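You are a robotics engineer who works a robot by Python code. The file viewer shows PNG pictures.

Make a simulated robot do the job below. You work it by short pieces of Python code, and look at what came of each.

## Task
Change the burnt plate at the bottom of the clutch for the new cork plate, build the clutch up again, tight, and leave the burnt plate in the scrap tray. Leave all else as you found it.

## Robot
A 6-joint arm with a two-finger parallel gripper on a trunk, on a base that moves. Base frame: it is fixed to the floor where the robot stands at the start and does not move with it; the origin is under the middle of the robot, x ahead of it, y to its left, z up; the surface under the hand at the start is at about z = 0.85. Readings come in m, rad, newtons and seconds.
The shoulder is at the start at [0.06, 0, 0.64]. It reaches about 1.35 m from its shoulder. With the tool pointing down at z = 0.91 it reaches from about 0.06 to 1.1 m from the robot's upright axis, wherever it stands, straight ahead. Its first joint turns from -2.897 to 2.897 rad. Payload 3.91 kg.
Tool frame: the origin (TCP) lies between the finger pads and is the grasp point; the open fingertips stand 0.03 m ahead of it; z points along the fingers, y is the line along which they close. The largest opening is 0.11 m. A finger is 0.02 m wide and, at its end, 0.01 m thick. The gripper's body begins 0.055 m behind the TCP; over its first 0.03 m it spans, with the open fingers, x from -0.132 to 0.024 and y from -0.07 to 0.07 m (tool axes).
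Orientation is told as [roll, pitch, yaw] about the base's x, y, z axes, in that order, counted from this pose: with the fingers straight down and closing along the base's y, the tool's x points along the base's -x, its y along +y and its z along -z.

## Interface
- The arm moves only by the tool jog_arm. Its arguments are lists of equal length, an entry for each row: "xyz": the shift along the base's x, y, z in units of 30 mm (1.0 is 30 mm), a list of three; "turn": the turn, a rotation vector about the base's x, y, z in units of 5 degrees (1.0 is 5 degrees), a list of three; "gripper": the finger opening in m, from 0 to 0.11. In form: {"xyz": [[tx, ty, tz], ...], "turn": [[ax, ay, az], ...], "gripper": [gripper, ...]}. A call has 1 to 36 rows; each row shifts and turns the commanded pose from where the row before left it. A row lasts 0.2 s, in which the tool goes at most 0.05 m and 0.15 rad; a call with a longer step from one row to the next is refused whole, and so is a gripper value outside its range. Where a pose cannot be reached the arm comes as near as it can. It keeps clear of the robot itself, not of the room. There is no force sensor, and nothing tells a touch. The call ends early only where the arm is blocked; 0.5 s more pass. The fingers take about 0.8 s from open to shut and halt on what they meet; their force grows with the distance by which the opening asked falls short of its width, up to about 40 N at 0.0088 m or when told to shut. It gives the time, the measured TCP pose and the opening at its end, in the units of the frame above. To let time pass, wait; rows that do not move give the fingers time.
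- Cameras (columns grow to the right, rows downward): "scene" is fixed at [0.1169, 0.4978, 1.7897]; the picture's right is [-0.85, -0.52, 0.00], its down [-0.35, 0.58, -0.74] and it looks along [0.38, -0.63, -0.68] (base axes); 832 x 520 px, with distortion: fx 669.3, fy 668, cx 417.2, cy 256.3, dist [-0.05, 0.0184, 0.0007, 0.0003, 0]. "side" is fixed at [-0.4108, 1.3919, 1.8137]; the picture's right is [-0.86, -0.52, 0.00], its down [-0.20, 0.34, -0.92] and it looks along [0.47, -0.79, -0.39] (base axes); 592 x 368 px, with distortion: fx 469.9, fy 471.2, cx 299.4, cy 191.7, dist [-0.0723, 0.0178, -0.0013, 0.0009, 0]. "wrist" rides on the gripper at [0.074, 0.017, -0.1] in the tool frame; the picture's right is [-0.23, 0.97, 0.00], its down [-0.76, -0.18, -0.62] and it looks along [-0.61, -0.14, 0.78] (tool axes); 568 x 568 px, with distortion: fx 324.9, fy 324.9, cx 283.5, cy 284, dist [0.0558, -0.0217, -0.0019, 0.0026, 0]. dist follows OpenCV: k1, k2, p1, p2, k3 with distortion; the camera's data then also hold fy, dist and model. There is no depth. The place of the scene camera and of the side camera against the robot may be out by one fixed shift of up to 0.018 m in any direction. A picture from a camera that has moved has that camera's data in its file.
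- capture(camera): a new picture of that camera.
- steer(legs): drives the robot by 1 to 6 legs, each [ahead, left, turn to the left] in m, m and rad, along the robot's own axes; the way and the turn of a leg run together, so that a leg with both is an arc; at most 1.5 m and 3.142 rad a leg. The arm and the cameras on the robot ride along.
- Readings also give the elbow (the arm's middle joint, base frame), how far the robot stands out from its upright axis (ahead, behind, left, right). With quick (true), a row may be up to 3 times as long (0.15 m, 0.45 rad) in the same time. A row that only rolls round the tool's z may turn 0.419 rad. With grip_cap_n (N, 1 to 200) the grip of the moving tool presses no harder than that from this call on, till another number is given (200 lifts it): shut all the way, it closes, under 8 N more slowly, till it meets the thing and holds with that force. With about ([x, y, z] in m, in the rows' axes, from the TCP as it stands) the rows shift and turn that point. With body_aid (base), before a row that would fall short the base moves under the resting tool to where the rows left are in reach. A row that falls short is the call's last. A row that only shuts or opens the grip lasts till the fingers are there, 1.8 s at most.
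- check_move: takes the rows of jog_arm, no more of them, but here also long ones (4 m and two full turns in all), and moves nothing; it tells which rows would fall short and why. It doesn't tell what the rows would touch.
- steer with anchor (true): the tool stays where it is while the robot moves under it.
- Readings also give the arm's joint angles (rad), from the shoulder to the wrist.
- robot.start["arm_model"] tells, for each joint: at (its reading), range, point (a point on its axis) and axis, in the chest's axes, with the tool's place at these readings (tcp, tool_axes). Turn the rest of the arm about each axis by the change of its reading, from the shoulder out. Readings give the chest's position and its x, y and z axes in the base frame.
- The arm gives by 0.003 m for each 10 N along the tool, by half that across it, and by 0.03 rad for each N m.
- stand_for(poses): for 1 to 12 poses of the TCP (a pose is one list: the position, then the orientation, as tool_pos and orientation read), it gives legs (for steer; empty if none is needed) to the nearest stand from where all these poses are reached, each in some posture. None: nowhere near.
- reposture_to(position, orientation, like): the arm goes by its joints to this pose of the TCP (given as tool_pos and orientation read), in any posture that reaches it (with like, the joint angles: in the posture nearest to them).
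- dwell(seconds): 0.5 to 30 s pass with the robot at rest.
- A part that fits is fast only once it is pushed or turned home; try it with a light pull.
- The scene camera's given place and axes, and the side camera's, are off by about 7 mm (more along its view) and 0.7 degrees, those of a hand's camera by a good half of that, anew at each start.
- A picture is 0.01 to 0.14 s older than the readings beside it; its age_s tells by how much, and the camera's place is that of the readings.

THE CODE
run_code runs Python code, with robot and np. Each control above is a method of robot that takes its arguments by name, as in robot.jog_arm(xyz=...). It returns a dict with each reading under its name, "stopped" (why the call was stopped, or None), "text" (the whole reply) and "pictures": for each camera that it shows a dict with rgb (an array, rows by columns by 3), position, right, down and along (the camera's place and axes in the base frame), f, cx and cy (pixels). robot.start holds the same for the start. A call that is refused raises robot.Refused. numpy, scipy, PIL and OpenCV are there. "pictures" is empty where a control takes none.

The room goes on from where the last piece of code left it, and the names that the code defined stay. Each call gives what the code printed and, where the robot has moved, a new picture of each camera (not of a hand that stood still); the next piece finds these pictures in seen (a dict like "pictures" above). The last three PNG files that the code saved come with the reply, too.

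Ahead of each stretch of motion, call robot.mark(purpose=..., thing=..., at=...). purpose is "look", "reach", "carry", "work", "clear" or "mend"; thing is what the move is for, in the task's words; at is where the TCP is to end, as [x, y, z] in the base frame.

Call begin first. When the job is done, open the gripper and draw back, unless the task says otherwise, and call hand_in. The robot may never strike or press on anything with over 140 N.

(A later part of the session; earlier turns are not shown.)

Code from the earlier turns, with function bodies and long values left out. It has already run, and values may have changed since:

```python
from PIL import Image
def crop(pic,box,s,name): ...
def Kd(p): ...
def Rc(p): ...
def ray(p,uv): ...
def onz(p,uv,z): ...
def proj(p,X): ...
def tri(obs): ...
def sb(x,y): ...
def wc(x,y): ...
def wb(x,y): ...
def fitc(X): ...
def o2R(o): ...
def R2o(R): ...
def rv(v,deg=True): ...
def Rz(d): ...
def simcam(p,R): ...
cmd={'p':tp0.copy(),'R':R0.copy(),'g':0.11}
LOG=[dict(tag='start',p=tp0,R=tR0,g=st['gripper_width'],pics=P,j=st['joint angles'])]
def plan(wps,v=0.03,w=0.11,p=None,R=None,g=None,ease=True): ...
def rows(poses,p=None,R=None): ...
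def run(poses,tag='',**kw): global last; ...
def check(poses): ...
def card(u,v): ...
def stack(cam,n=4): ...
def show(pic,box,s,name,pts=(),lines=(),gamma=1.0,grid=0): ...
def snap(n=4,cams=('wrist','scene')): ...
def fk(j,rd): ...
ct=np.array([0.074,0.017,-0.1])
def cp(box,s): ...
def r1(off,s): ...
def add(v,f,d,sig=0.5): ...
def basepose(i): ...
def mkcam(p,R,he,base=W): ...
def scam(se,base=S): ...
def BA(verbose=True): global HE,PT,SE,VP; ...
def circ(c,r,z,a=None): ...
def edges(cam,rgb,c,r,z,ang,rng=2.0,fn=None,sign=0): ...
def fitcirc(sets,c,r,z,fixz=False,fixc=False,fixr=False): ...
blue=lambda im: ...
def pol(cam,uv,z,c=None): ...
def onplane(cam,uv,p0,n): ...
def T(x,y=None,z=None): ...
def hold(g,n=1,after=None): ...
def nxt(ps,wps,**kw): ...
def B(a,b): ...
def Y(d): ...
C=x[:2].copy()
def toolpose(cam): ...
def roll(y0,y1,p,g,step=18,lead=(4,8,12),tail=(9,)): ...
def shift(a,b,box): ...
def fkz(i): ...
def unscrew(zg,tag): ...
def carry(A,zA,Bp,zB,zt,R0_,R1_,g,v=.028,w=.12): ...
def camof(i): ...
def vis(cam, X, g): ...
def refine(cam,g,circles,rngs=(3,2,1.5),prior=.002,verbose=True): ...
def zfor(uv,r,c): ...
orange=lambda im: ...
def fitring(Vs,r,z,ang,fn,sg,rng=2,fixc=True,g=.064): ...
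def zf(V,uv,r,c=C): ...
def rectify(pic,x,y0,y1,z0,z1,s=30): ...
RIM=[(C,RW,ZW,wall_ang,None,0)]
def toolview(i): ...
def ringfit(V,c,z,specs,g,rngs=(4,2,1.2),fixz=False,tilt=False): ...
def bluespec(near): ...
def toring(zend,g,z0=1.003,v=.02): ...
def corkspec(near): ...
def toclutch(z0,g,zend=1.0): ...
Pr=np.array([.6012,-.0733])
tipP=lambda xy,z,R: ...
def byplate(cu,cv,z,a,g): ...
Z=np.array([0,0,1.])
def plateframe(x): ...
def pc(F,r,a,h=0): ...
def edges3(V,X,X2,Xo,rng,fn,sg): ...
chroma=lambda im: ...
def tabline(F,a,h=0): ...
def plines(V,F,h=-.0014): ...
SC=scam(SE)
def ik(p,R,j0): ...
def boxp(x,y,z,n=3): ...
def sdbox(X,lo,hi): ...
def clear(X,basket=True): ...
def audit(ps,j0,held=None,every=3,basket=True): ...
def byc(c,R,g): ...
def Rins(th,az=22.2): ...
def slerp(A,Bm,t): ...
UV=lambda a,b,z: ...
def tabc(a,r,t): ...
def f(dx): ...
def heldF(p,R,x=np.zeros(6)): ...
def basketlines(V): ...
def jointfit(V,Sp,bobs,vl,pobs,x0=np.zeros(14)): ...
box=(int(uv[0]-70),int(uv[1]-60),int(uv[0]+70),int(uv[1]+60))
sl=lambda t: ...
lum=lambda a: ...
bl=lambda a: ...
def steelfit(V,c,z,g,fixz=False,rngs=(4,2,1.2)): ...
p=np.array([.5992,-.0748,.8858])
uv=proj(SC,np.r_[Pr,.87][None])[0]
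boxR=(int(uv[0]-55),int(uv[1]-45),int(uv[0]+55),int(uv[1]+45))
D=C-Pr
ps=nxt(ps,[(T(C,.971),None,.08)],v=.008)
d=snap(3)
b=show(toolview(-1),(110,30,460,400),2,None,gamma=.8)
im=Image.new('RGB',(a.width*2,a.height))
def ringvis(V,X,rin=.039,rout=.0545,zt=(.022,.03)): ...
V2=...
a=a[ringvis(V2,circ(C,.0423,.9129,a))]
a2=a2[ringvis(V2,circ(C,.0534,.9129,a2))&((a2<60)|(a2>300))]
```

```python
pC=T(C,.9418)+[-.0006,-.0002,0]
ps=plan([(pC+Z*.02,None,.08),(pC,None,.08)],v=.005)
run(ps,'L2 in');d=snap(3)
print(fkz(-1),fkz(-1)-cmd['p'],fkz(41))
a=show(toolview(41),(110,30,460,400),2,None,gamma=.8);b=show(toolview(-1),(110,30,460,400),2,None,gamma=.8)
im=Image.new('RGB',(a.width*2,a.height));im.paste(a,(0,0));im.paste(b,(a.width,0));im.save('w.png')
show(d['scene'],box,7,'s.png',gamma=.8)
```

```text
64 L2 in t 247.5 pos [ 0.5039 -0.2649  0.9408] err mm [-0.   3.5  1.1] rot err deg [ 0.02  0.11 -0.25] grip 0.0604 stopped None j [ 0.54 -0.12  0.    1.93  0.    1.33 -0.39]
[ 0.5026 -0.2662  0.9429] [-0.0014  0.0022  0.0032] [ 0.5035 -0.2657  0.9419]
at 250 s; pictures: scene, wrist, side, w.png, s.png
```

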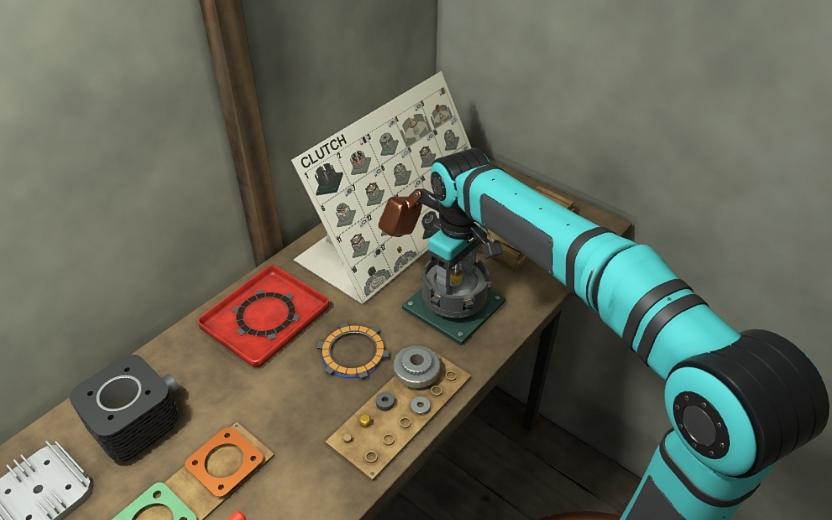

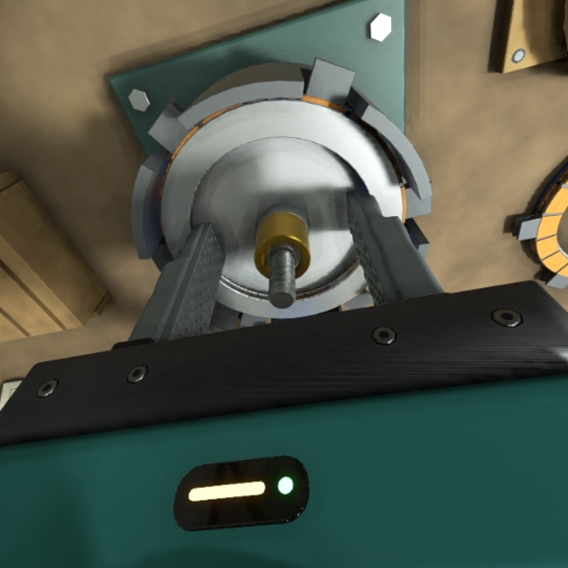

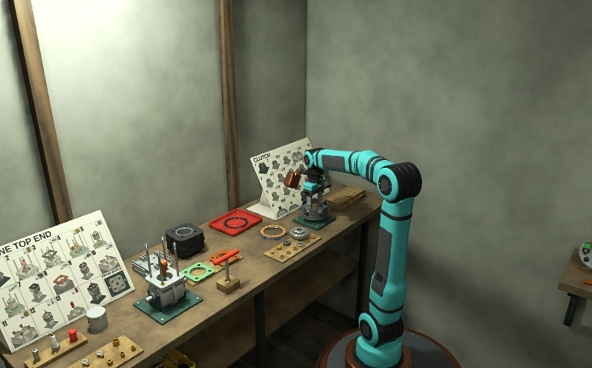

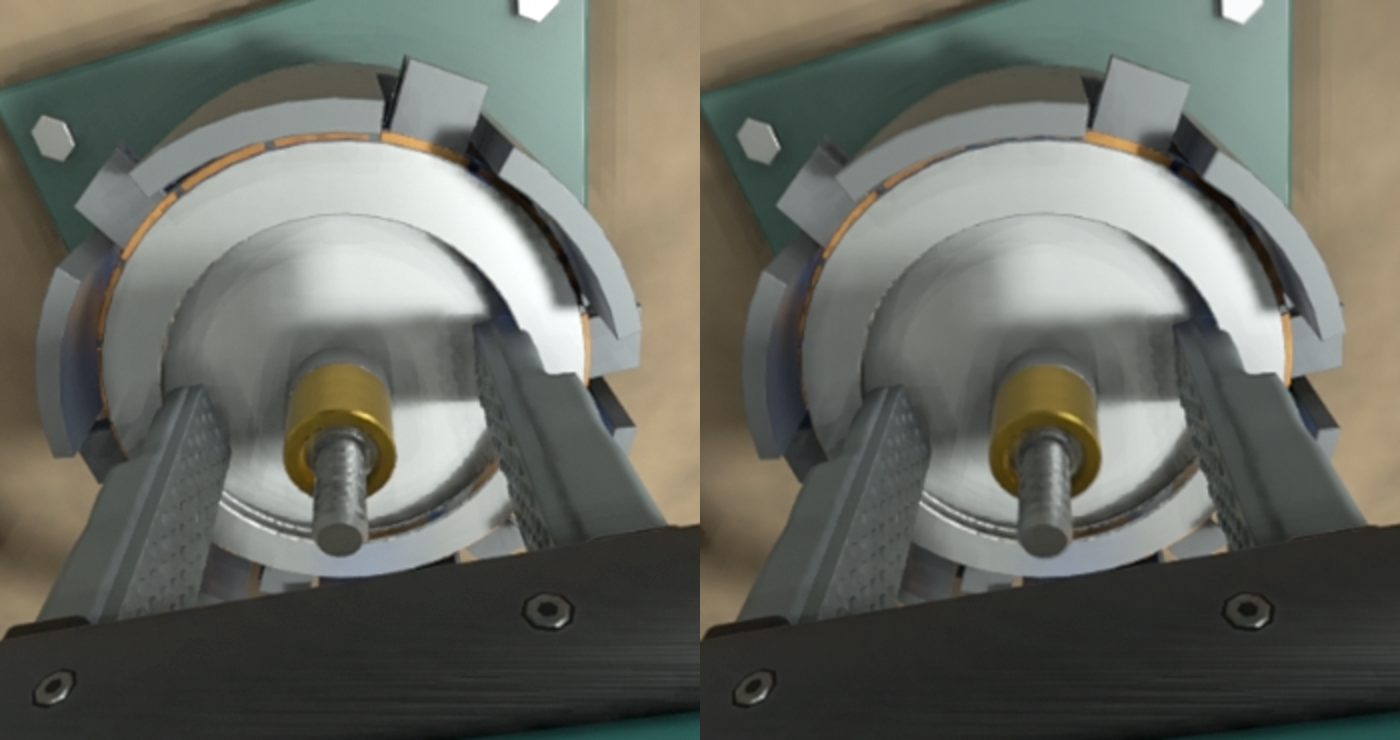

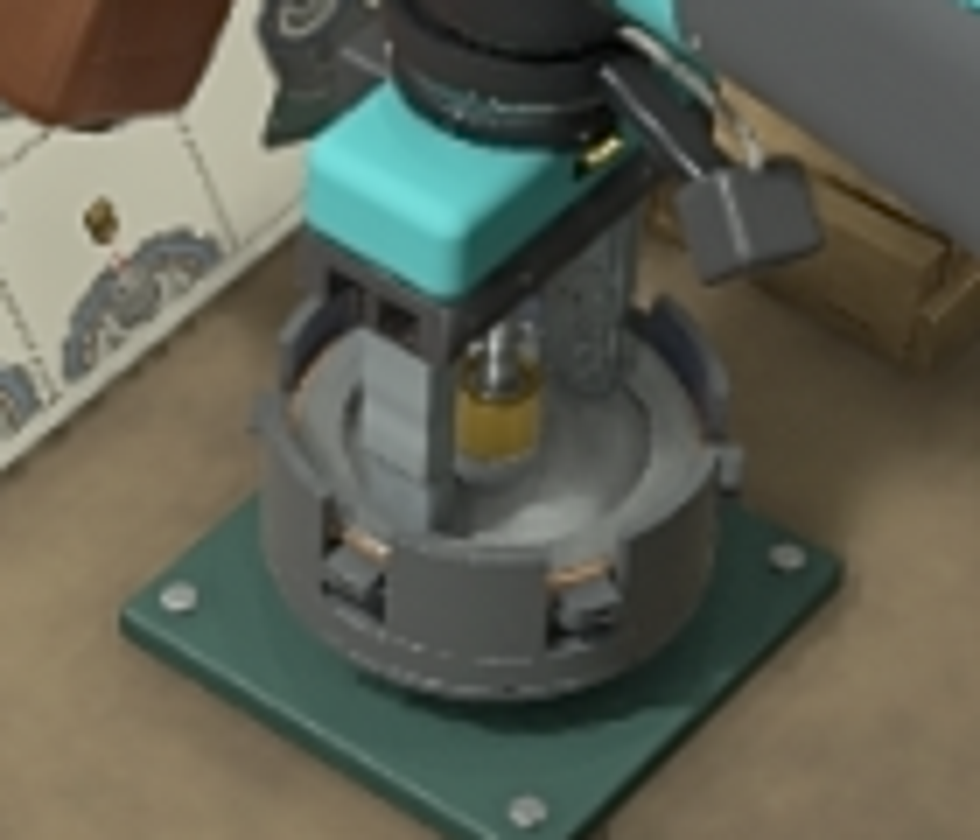

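```python
def truepose(i,g=.06,held=False):
    V=camof(i);RR=[]
    for (cc,r,z,ang,fn,sg) in RIM:
        ang=np.array(ang)
        if held: ang=ang[ringvis(V,circ(cc,r,z,ang))]
        RR.append((cc,r,z,ang,fn,sg))
    return refine(V,g,RR)
for i in (41,64):
    V2=truepose(i);P,R=toolpose(V2);s=steelfit(toolview(i),(0,0),.0236,.06)[0]
    print(i,P,P-fkz(i),'steel centre - C',(P+R@s-np.r_[C,0]))
show(V2,(120,30,450,340),4,'w.png',gamma=.8,lines=basketlines(V2)+[proj(V2,circ(C,.040,.9185))])
```

```text
refine shift mm [-0.12  0.42  1.26] n 42 med 0.03
41 [ 0.5057 -0.2651  0.9418] [ 0.0022  0.0006 -0.0001] steel centre - C [0.0001 0.0006 0.9181]
refine shift mm [-0.   -0.07  0.63] n 42 med 0.03
64 [ 0.505  -0.2657  0.9421] [ 0.0024  0.0004 -0.0008] steel centre - C [-0.0009 -0.      0.9184]
at 250 s; pictures: w.png
```

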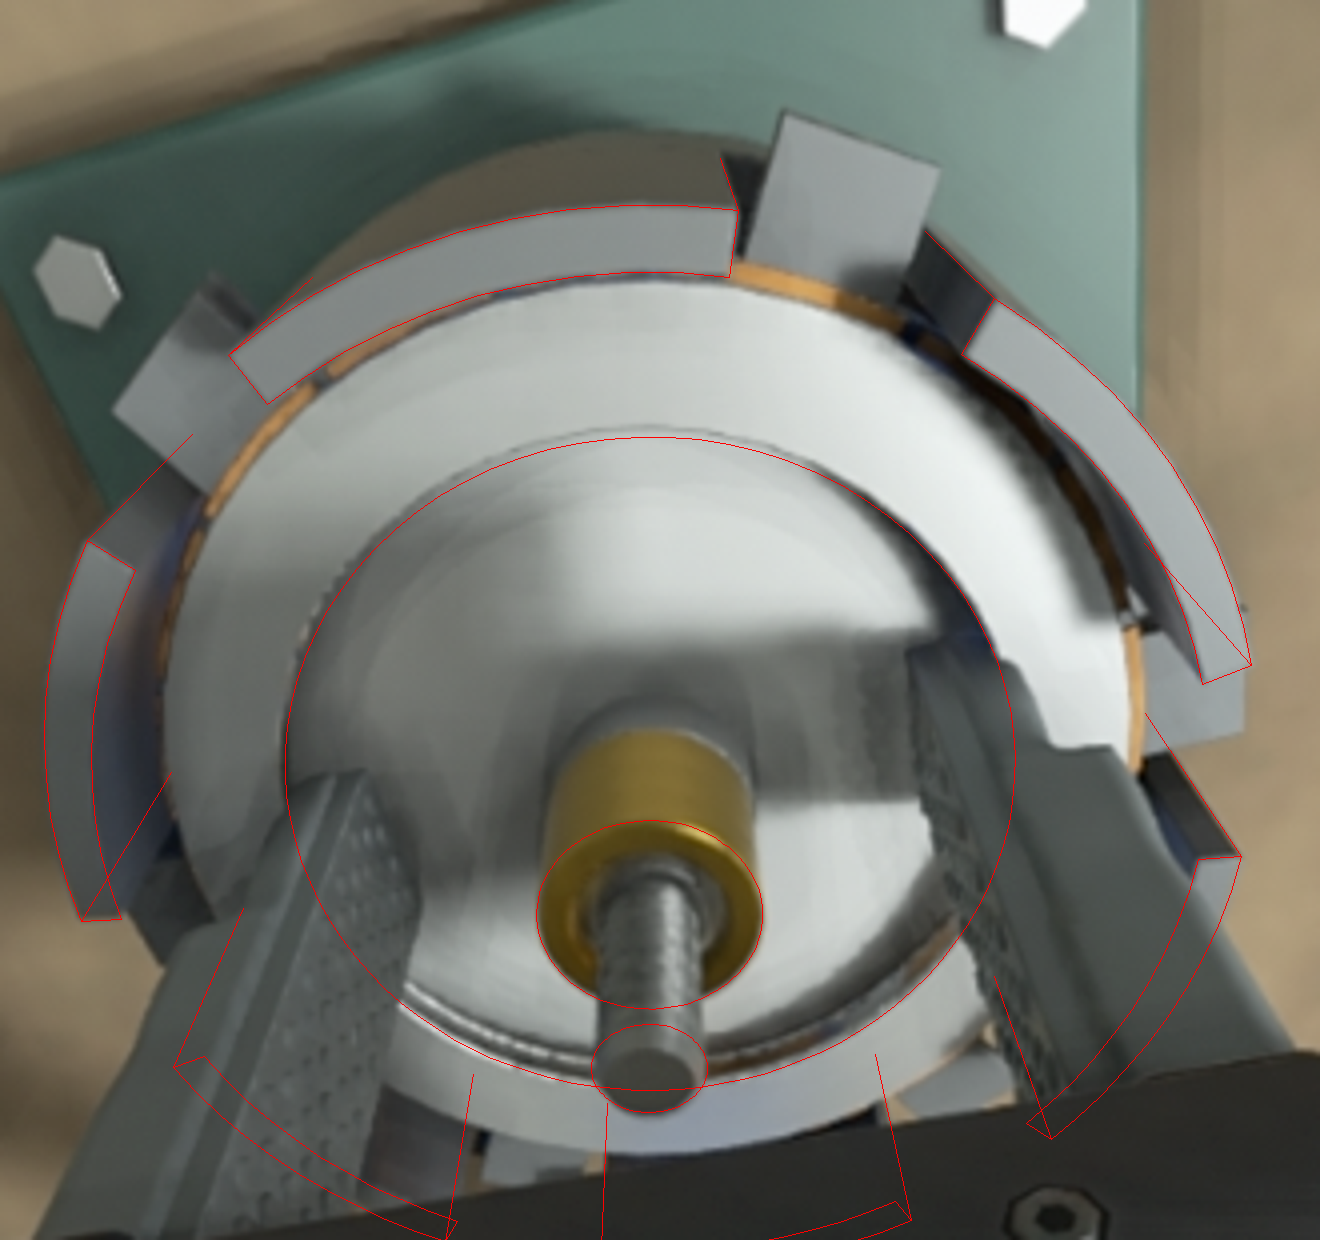

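```python
pC2=pC+[.0007,0,-.0003]
robot.mark(purpose='carry',thing='steel, cork and steel plates',at=list(pC2))
run([(pC2,Y(-8),.08)]*2,'L2 centred'); f1=fkz(-1)
robot.mark(purpose='clear',thing='steel, cork and steel plates',at=list(T(C,1.0)))
run([(pC2,Y(-8),.052)],'release L2 in'); snap(2)
robot.mark(purpose='reach',thing='cork, steel and cork plates',at=list(T(Pr,.882)))
D=Pr-C
pL1=np.array([.5992,-.0752,.8805])
ps=plan([(T(C,1.003),None,.052),(T(C+D*.15,1.008),None,.052),(T(C+D*.55,.99),None,.052),(T(C+D*.92,.93),None,.052),(pL1+Z*.02,None,.052)],v=.028)
ps=nxt(ps,[(pL1+Z*.0008,None,.052)],v=.007)
run(ps,'in L1');d=snap(3)
print(f1,fkz(-1))
show(d['wrist'],(110,30,460,400),3,'w.png',gamma=.8)
show(LOG[-2]['pics']['wrist'],(110,30,460,400),3,'w2.png',gamma=.8)
```

```text
65 L2 centred t 250.7 pos [ 0.506  -0.2668  0.9398] err mm [1.4 1.6 0.4] rot err deg [ 0.    0.   -0.25] grip 0.0604 stopped None j [ 0.54 -0.12  0.    1.93  0.    1.33 -0.39]
66 release L2 in t 251.4 pos [ 0.5074 -0.267   0.942 ] err mm [2.8 1.4 2.6] rot err deg [ 0.02  0.11 -0.25] grip 0.0501 stopped None j [ 0.54 -0.12  0.    1.93  0.    1.33 -0.39]
67 in L1 t 256.0 pos [ 0.6011 -0.0724  0.8846] err mm [1.9 2.8 3.3] rot err deg [ 0.02  0.17 -0.31] grip 0.0522 stopped None j [ 0.13 -0.06  0.    1.97  0.    1.22  0.01]
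[ 0.5039 -0.267   0.9429] [ 0.5979 -0.0731  0.8864]
at 256 s; pictures: scene, wrist, side, w.png, w2.png
```

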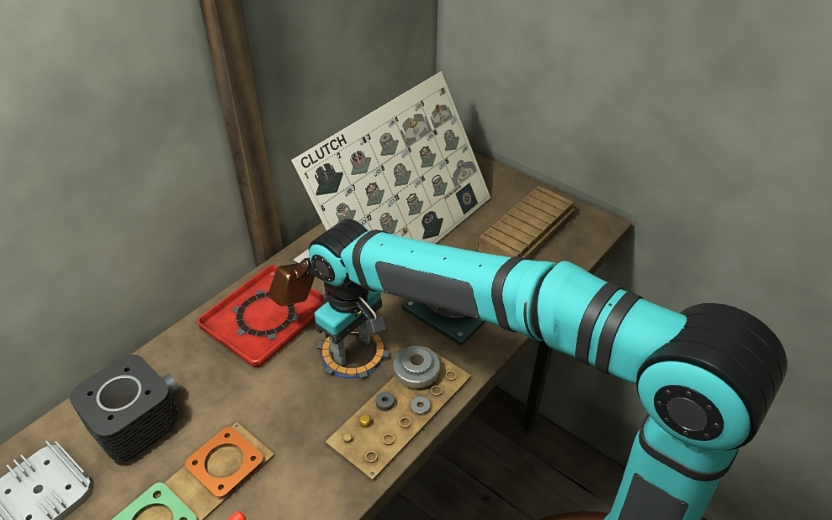

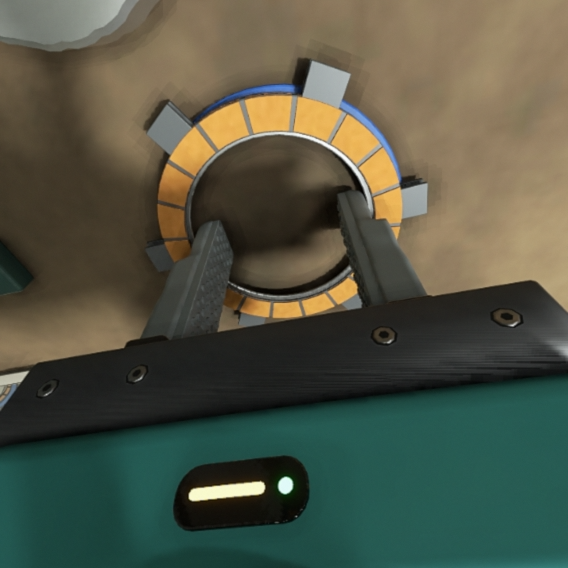

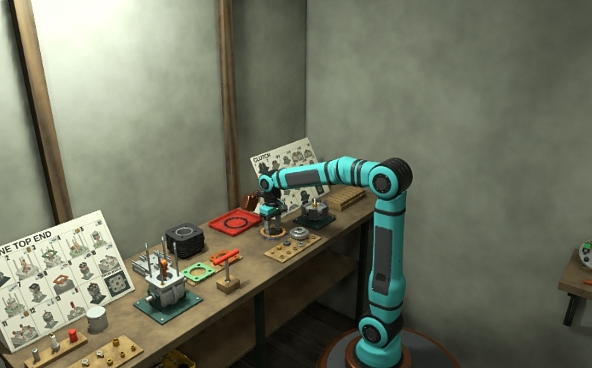

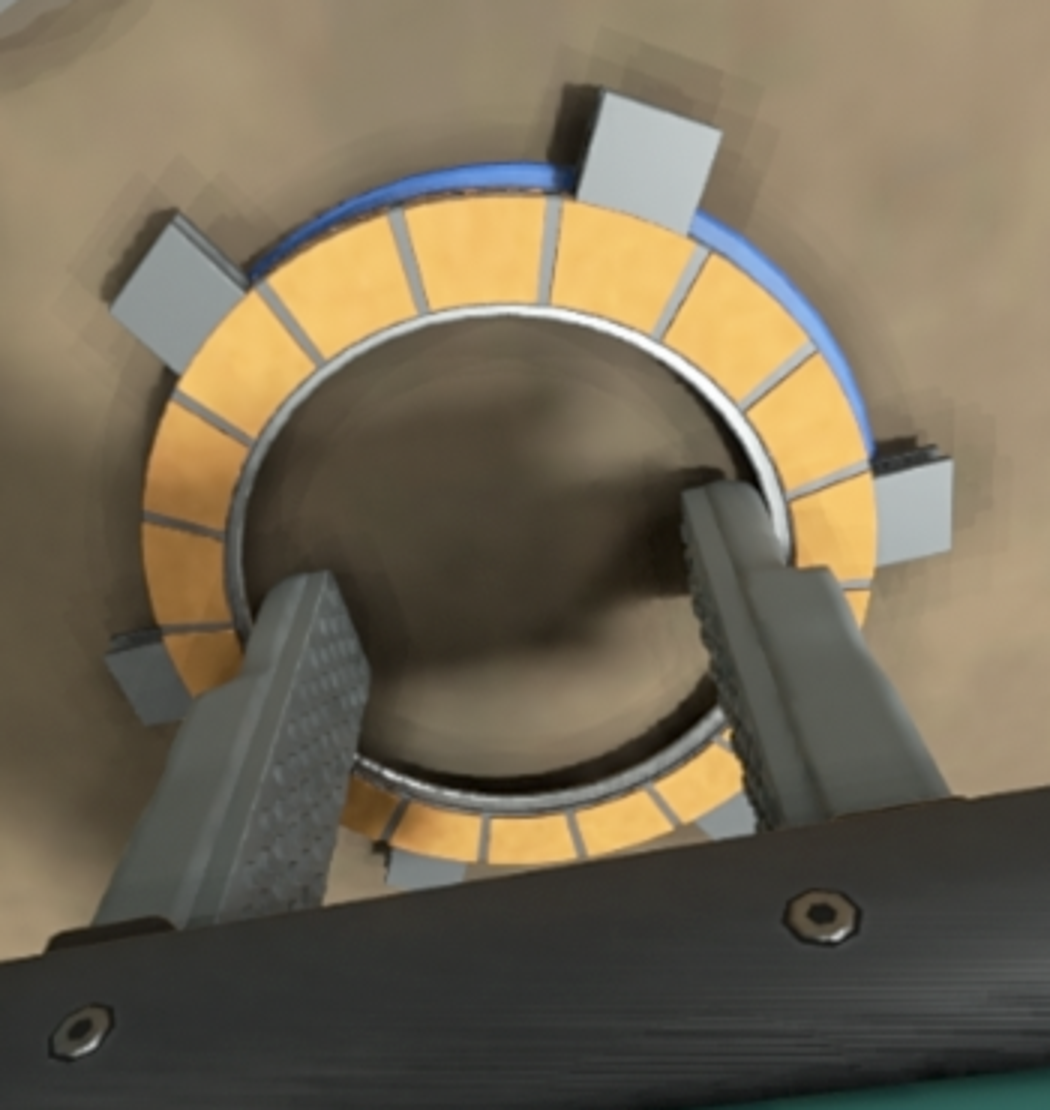

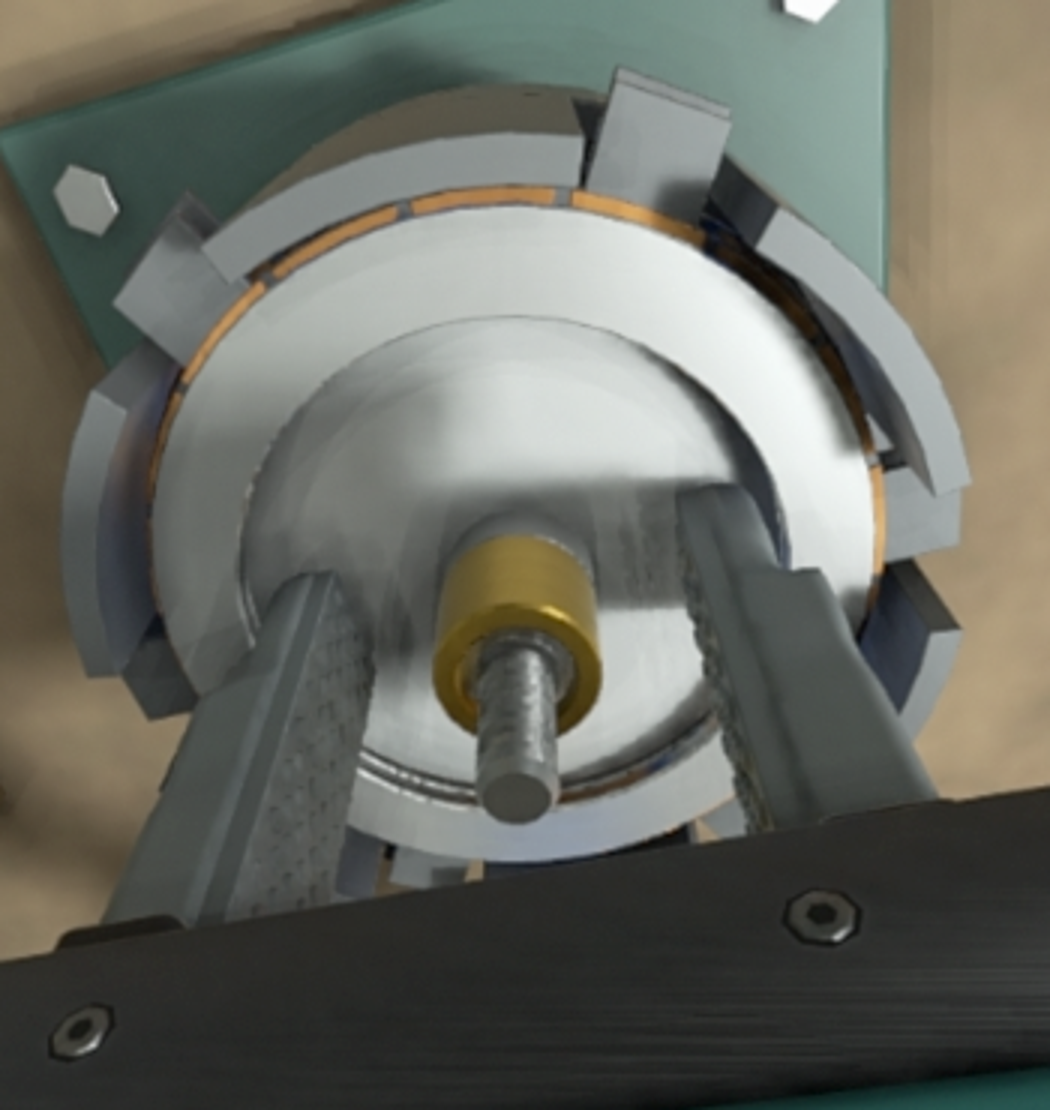

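```python
for i in (66,):
    V2=truepose(i);P,R=toolpose(V2);s=steelfit(toolview(i),(0,0),.0236,.05)[0]
    print(i,P,P-fkz(i),'steel centre - C',(P+R@s-np.r_[C,0]),s)
for i in (37,38,39,67):
    if 'wrist' in LOG[i]['pics']:
        print(i,ringfit(toolview(i),(0,0),.0245,corkspec(0),LOG[i]['g']),fkz(i))
print(ringfit(toolview(67),(0,0),.0275,[(.040,0,np.arange(0,360,3),bl,1)],.052,fixz=True))
```

```text
refine shift mm [-0.11 -0.01  0.76] n 42 med 0.03
66 [ 0.5064 -0.2663  0.9425] [ 0.0024  0.0007 -0.001 ] steel centre - C [ 0.0003 -0.0008  0.918 ] [ 0.0003 -0.0004  0.0245]
37 (array([-0.0008, -0.0002,  0.0239]), np.float64(0.068), 155) [ 0.5027 -0.2663  0.9732]
38 (array([-0.0009, -0.0002,  0.0239]), np.float64(0.068), 152) [ 0.5974 -0.073   0.8859]
39 (array([-0.0012,  0.0007,  0.0239]), np.float64(0.079), 151) [ 0.5964 -0.0742  0.8838]
67 (array([-0.0006, -0.0011,  0.026 ]), np.float64(0.057), 157) [ 0.5979 -0.0731  0.8864]
(array([-0.    , -0.0013,  0.0275]), np.float64(0.073), 58)
at 256 s; pictures: none, as the robot has not moved
```

```python
pL1=cmd['p']+[0,-.0008,-.0024]
run([(pL1,Y(-8),.052),(pL1,Y(-8),.052),(pL1,Y(-8),.08),(pL1,Y(-8),.08)],'spread L1');snap(1,('wrist',))
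print(fkz(-1))
if .0595<last['gripper_width']<.0635:
    robot.mark(purpose='carry',thing='cork, steel and cork plates',at=list(T(C,.949)))
    ps=plan([(pL1+Z*.004,None,.08)],v=.002)
    ps=nxt(ps,[(pL1+Z*.02,None,.08)],v=.006)
    run(ps,'lift L1 again')
d=snap(3)
show(d['wrist'],(110,30,460,400),3,'w.png',gamma=.8)
show(d['scene'],boxR,9,'s.png',gamma=.8)
```

```text
68 spread L1 t 262.1 pos [ 0.6    -0.0731  0.8806] err mm [0.8 2.9 1.7] rot err deg [ 0.02  0.17 -0.31] grip 0.0615 stopped None j [ 0.14 -0.05  0.    1.98  0.    1.22  0.01]
[ 0.5981 -0.0748  0.8843]
69 lift L1 again t 264.7 pos [ 0.6026 -0.0741  0.8999] err mm [3.4 1.9 1. ] rot err deg [ 0.02  0.17 -0.31] grip 0.0615 stopped None j [ 0.14 -0.06  0.    1.95  0.    1.25  0.01]
at 267 s; pictures: scene, wrist, side, w.png, s.png
```

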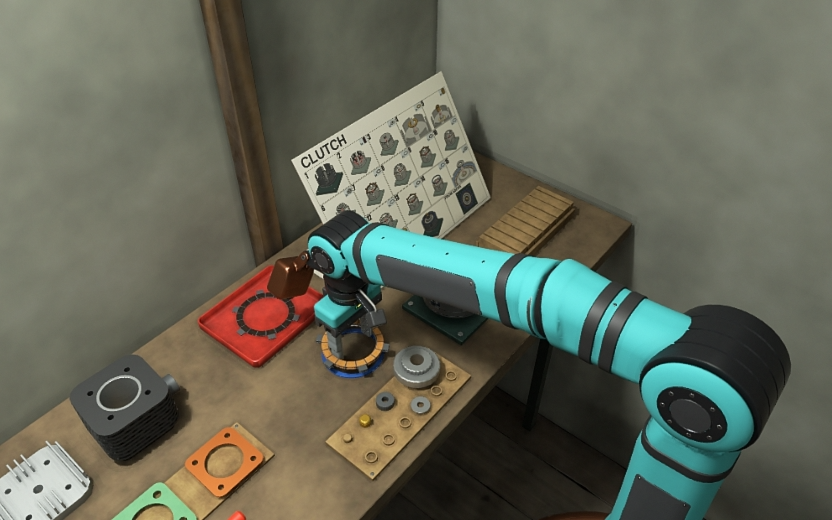

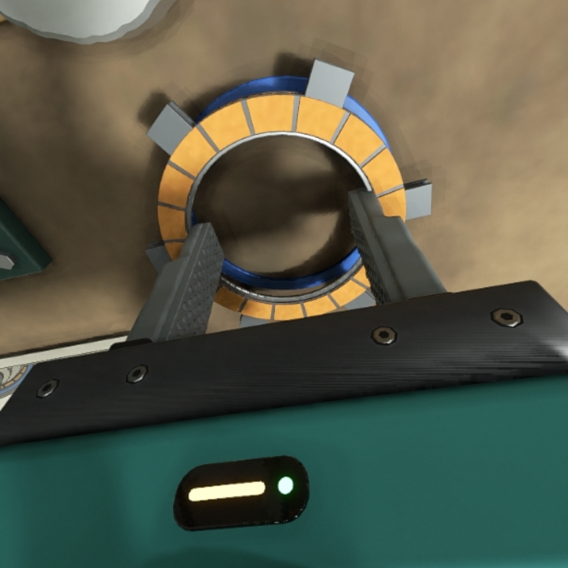

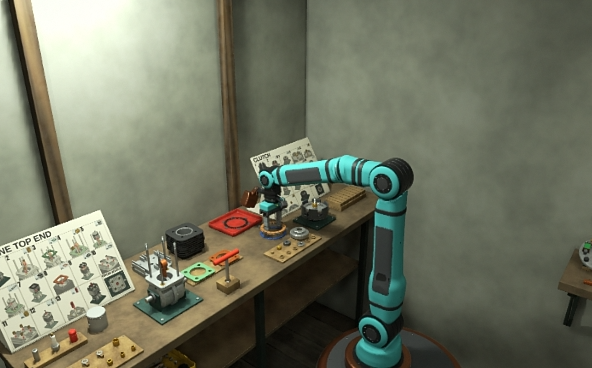

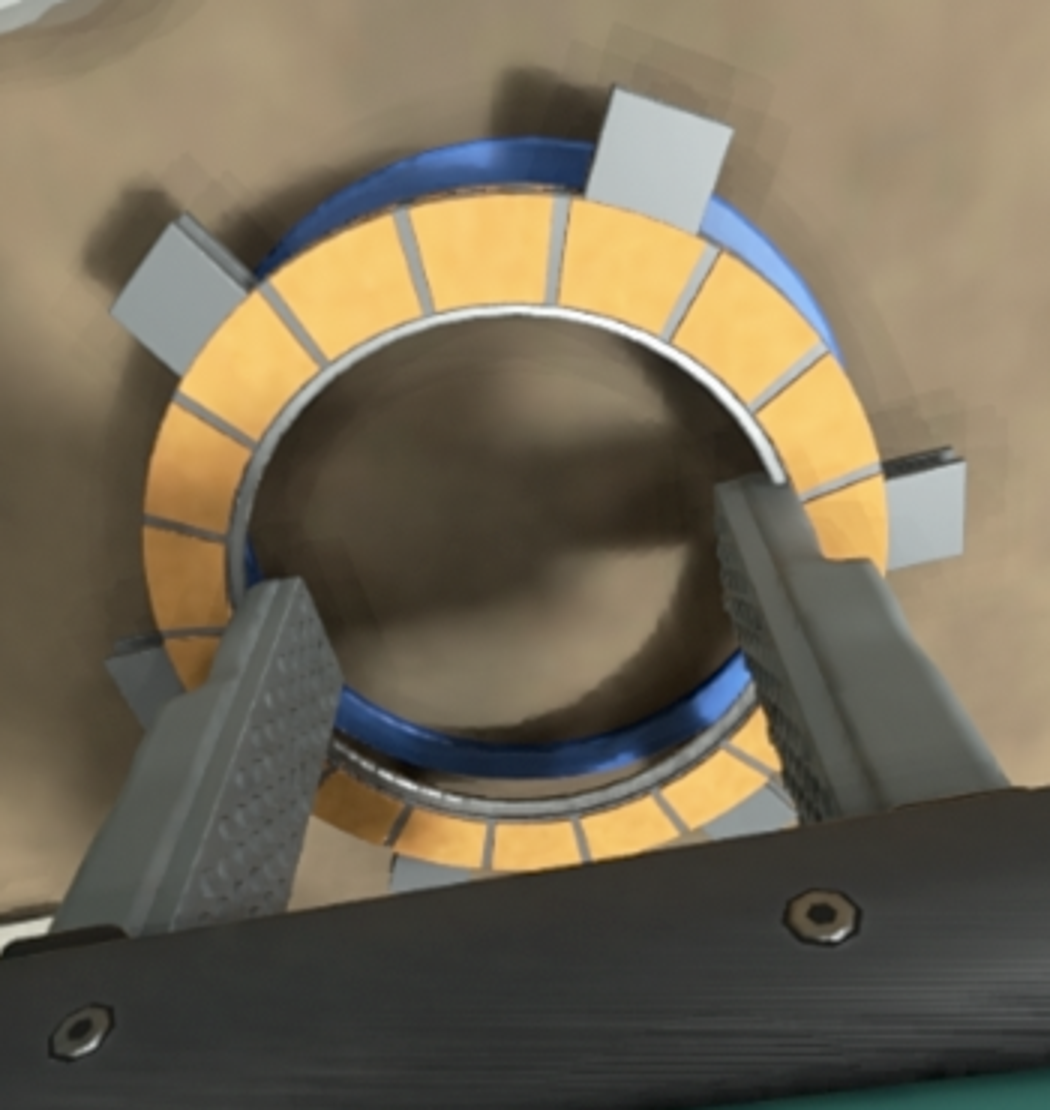

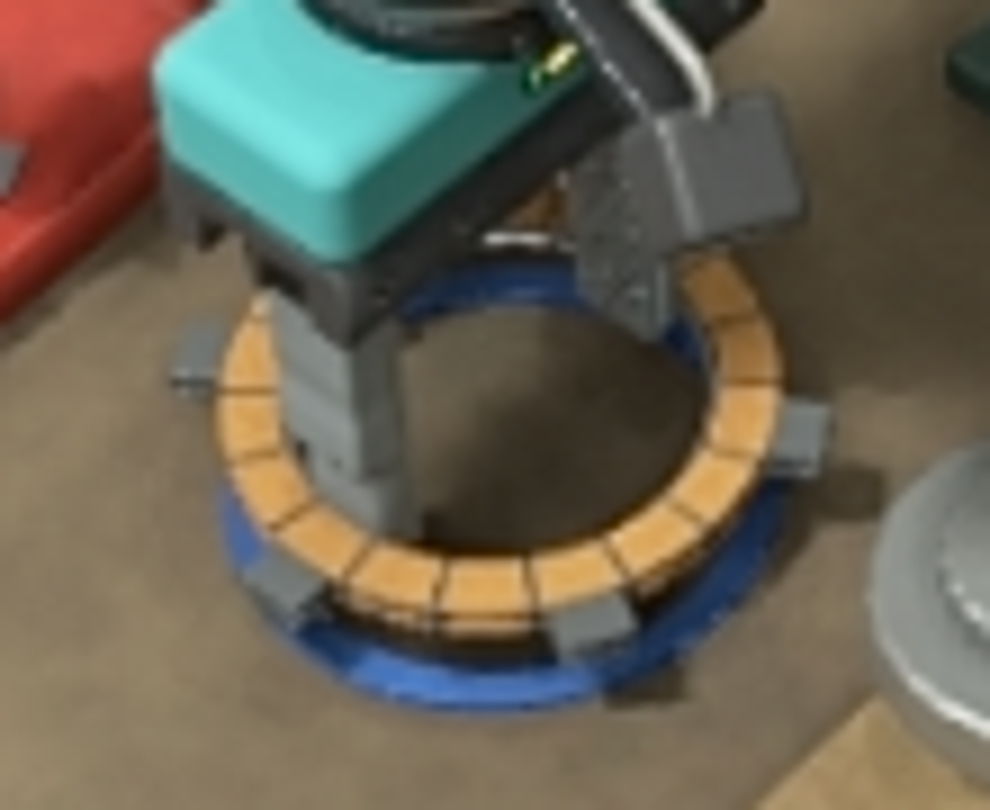

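```python
D=C-Pr
ps=plan([(T(Pr+D*.12,.962),None,.08),(T(Pr+D*.5,1.006),None,.08),(T(Pr+D*.92,1.008),None,.08),(T(C,.998),None,.08)],v=.021)
ps=nxt(ps,[(T(C,.971),None,.08)],v=.008)
run(ps,'L1 over basket');d=snap(3)
a=show(toolview(37),(110,30,460,400),2,None,gamma=.8);b=show(toolview(-1),(110,30,460,400),2,None,gamma=.8)
im=Image.new('RGB',(a.width*2,a.height));im.paste(a,(0,0));im.paste(b,(a.width,0));im.save('w.png')
print(fkz(-1),fkz(37),fkz(36))
show(d['scene'],box,7,'s.png',gamma=.8)
```

```text
70 L1 over basket t 274.4 pos [ 0.5056 -0.2662  0.9705] err mm [1.1 2.  1.6] rot err deg [ 0.14  0.15 -0.31] grip 0.0615 stopped None j [ 0.54 -0.13  0.    1.88  0.    1.39 -0.39]
[ 0.5036 -0.2662  0.9727] [ 0.5027 -0.2663  0.9732] [ 0.5027 -0.2663  0.9494]
at 277 s; pictures: scene, wrist, side, w.png, s.png
```

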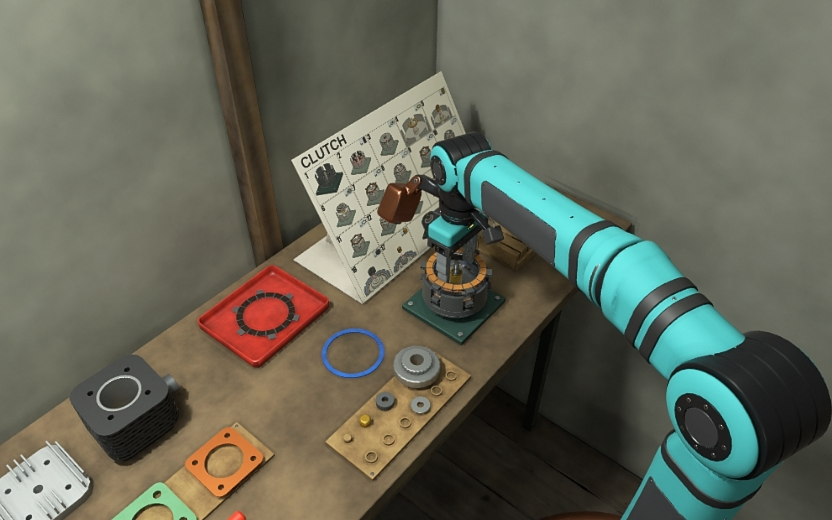

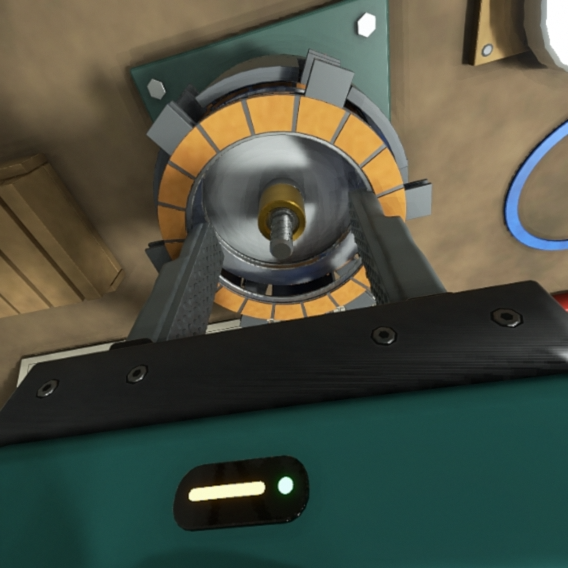

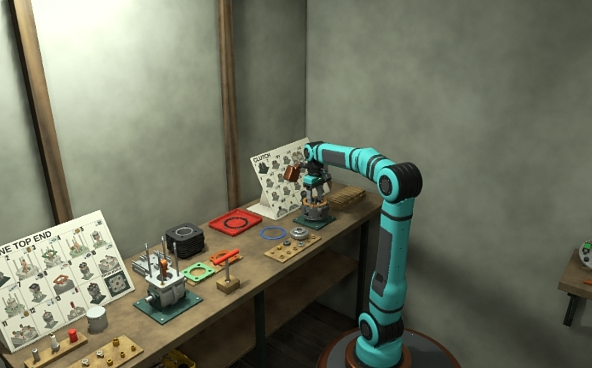

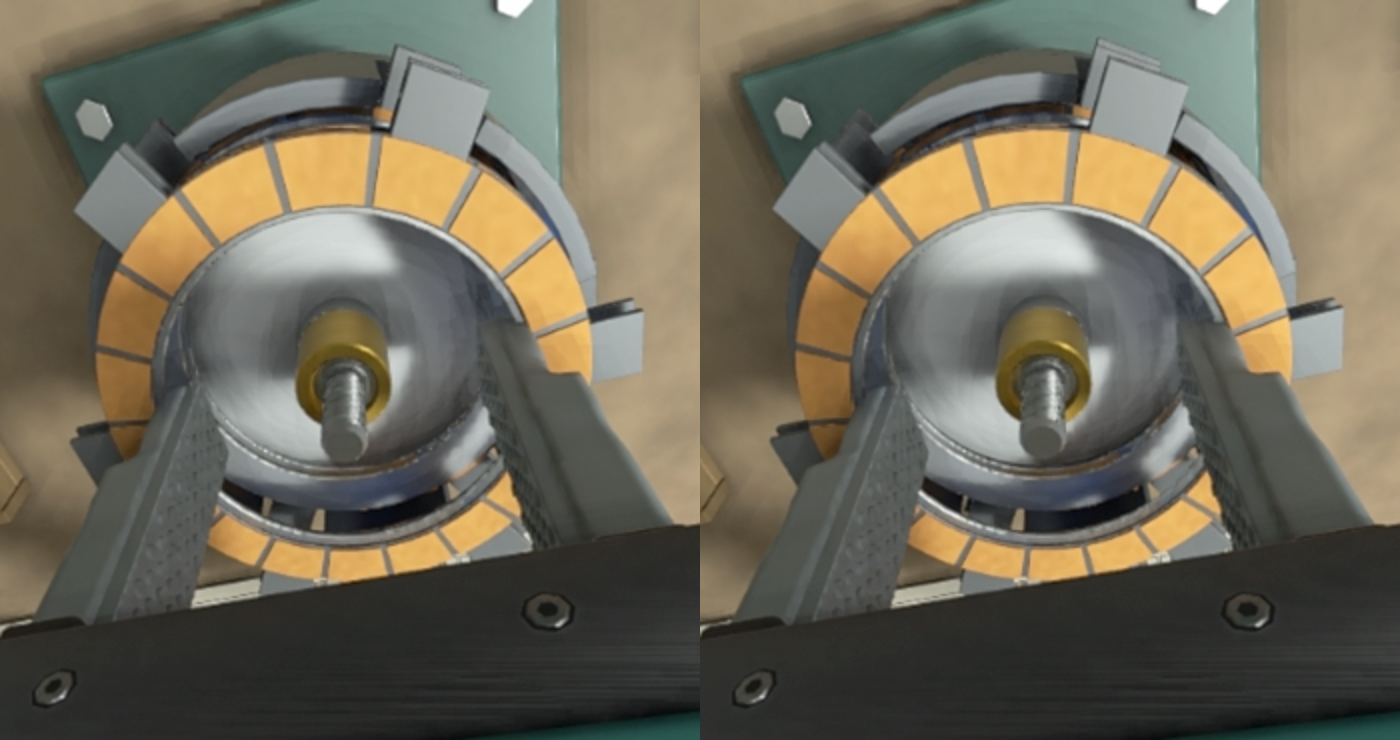

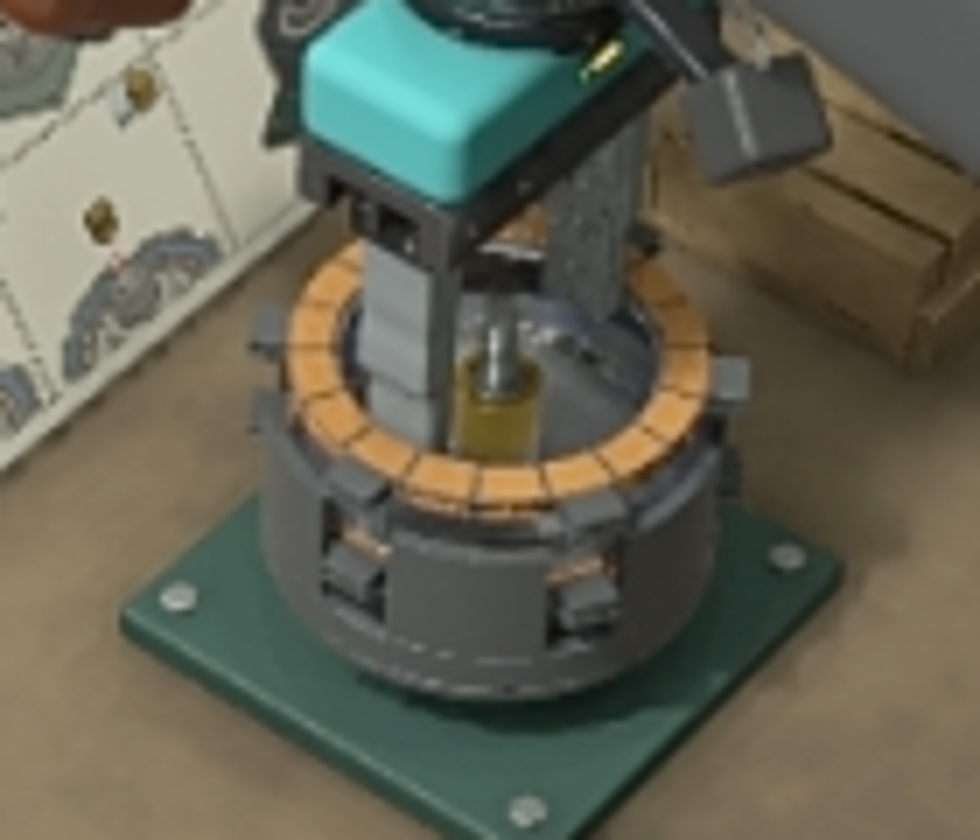

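```python
V2=truepose(-1,held=True);P,R=toolpose(V2)
s=ringfit(toolview(-1),(0,0),.0235,corkspec(0),.0615)[0]
s3_=ringfit(toolview(-1),(0,0),s[2]+.0028,[(.040,0,np.arange(0,360,3),bl,1)],.0615,fixz=True,rngs=(2,1.2))[0]
print(P,P-fkz(-1),s,s3_,'c4',P+R@s-np.r_[C,0],'s3',P+R@s3_-np.r_[C,0])
print('s2',ringfit(V2,C,.918,[(.040,0,np.arange(-50,50,3),bl,1)],.0615,fixz=True,rngs=(3,2)))
show(V2,(120,30,450,340),4,'w.png',gamma=.8,lines=basketlines(V2)+[proj(V2,circ(C,.040,.918))])
```

```text
refine shift mm [0.43 0.44 0.2 ] n 36 med 0.04
[ 0.506  -0.2656  0.9712] [ 0.0024  0.0006 -0.0015] [-0.0004 -0.0002  0.0238] [ 0.0002 -0.0001  0.0266] c4 [0.0005 0.     0.9474] s3 [-0.      0.0002  0.9446]
s2 (array([ 0.5057, -0.2663,  0.918 ]), np.float64(0.206), 31)
at 277 s; pictures: w.png
```

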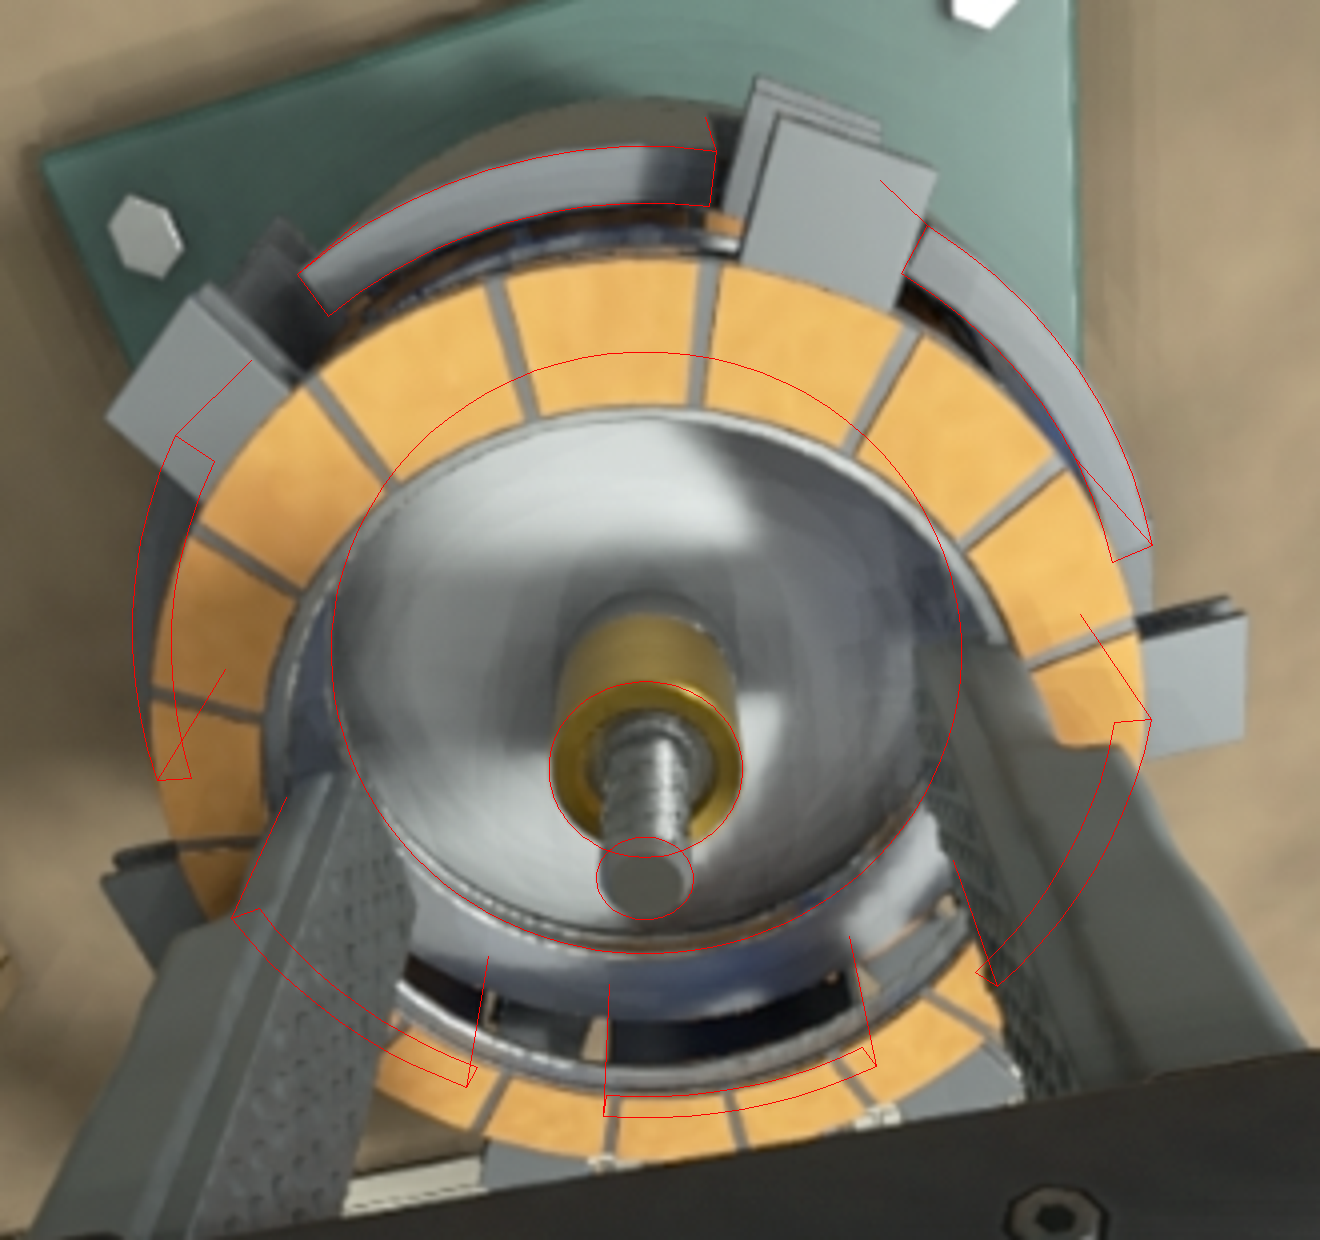

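```python
pC=T(C,.949)+[0,0,0]
ps=plan([(pC,None,.08)],v=.004)
run(ps,'L1 in');d=snap(2)
print(fkz(-1),fkz(-1)-cmd['p'],fkz(36))
a=show(toolview(36),(110,30,460,400),2,None,gamma=.8);b=show(toolview(-1),(110,30,460,400),2,None,gamma=.8)
im=Image.new('RGB',(a.width*2,a.height));im.paste(a,(0,0));im.paste(b,(a.width,0));im.save('w.png')
show(d['scene'],box,7,'s.png',gamma=.8)
V2=truepose(-1);P,R=toolpose(V2)
s=ringfit(toolview(-1),(0,0),.0235,corkspec(0),.0615)[0]
s3_=ringfit(toolview(-1),(0,0),s[2]+.0028,[(.040,0,np.arange(0,360,3),bl,1)],.0615,fixz=True,rngs=(2,1.2))[0]
print(P,P-fkz(-1),s,s3_,'c4',P+R@s-np.r_[C,0],'s3',P+R@s3_-np.r_[C,0])
```

```text
71 L1 in t 280.6 pos [ 0.5053 -0.266   0.9504] err mm [0.8 2.2 3.5] rot err deg [ 0.14  0.15 -0.31] grip 0.0615 stopped None j [ 0.54 -0.12  0.    1.92  0.    1.35 -0.39]
[ 0.5033 -0.2666  0.9516] [-0.0012  0.0015  0.0047] [ 0.5027 -0.2663  0.9494]
refine shift mm [0.06 0.02 0.67] n 42 med 0.03
[ 0.5058 -0.266   0.9502] [ 0.0025  0.0007 -0.0014] [-0.0004 -0.0002  0.0239] [ 0.0002 -0.0002  0.0267] c4 [ 0.0003 -0.0003  0.9263] s3 [-0.0003 -0.0002  0.9235]
at 282 s; pictures: scene, wrist, side, w.png, s.png
```

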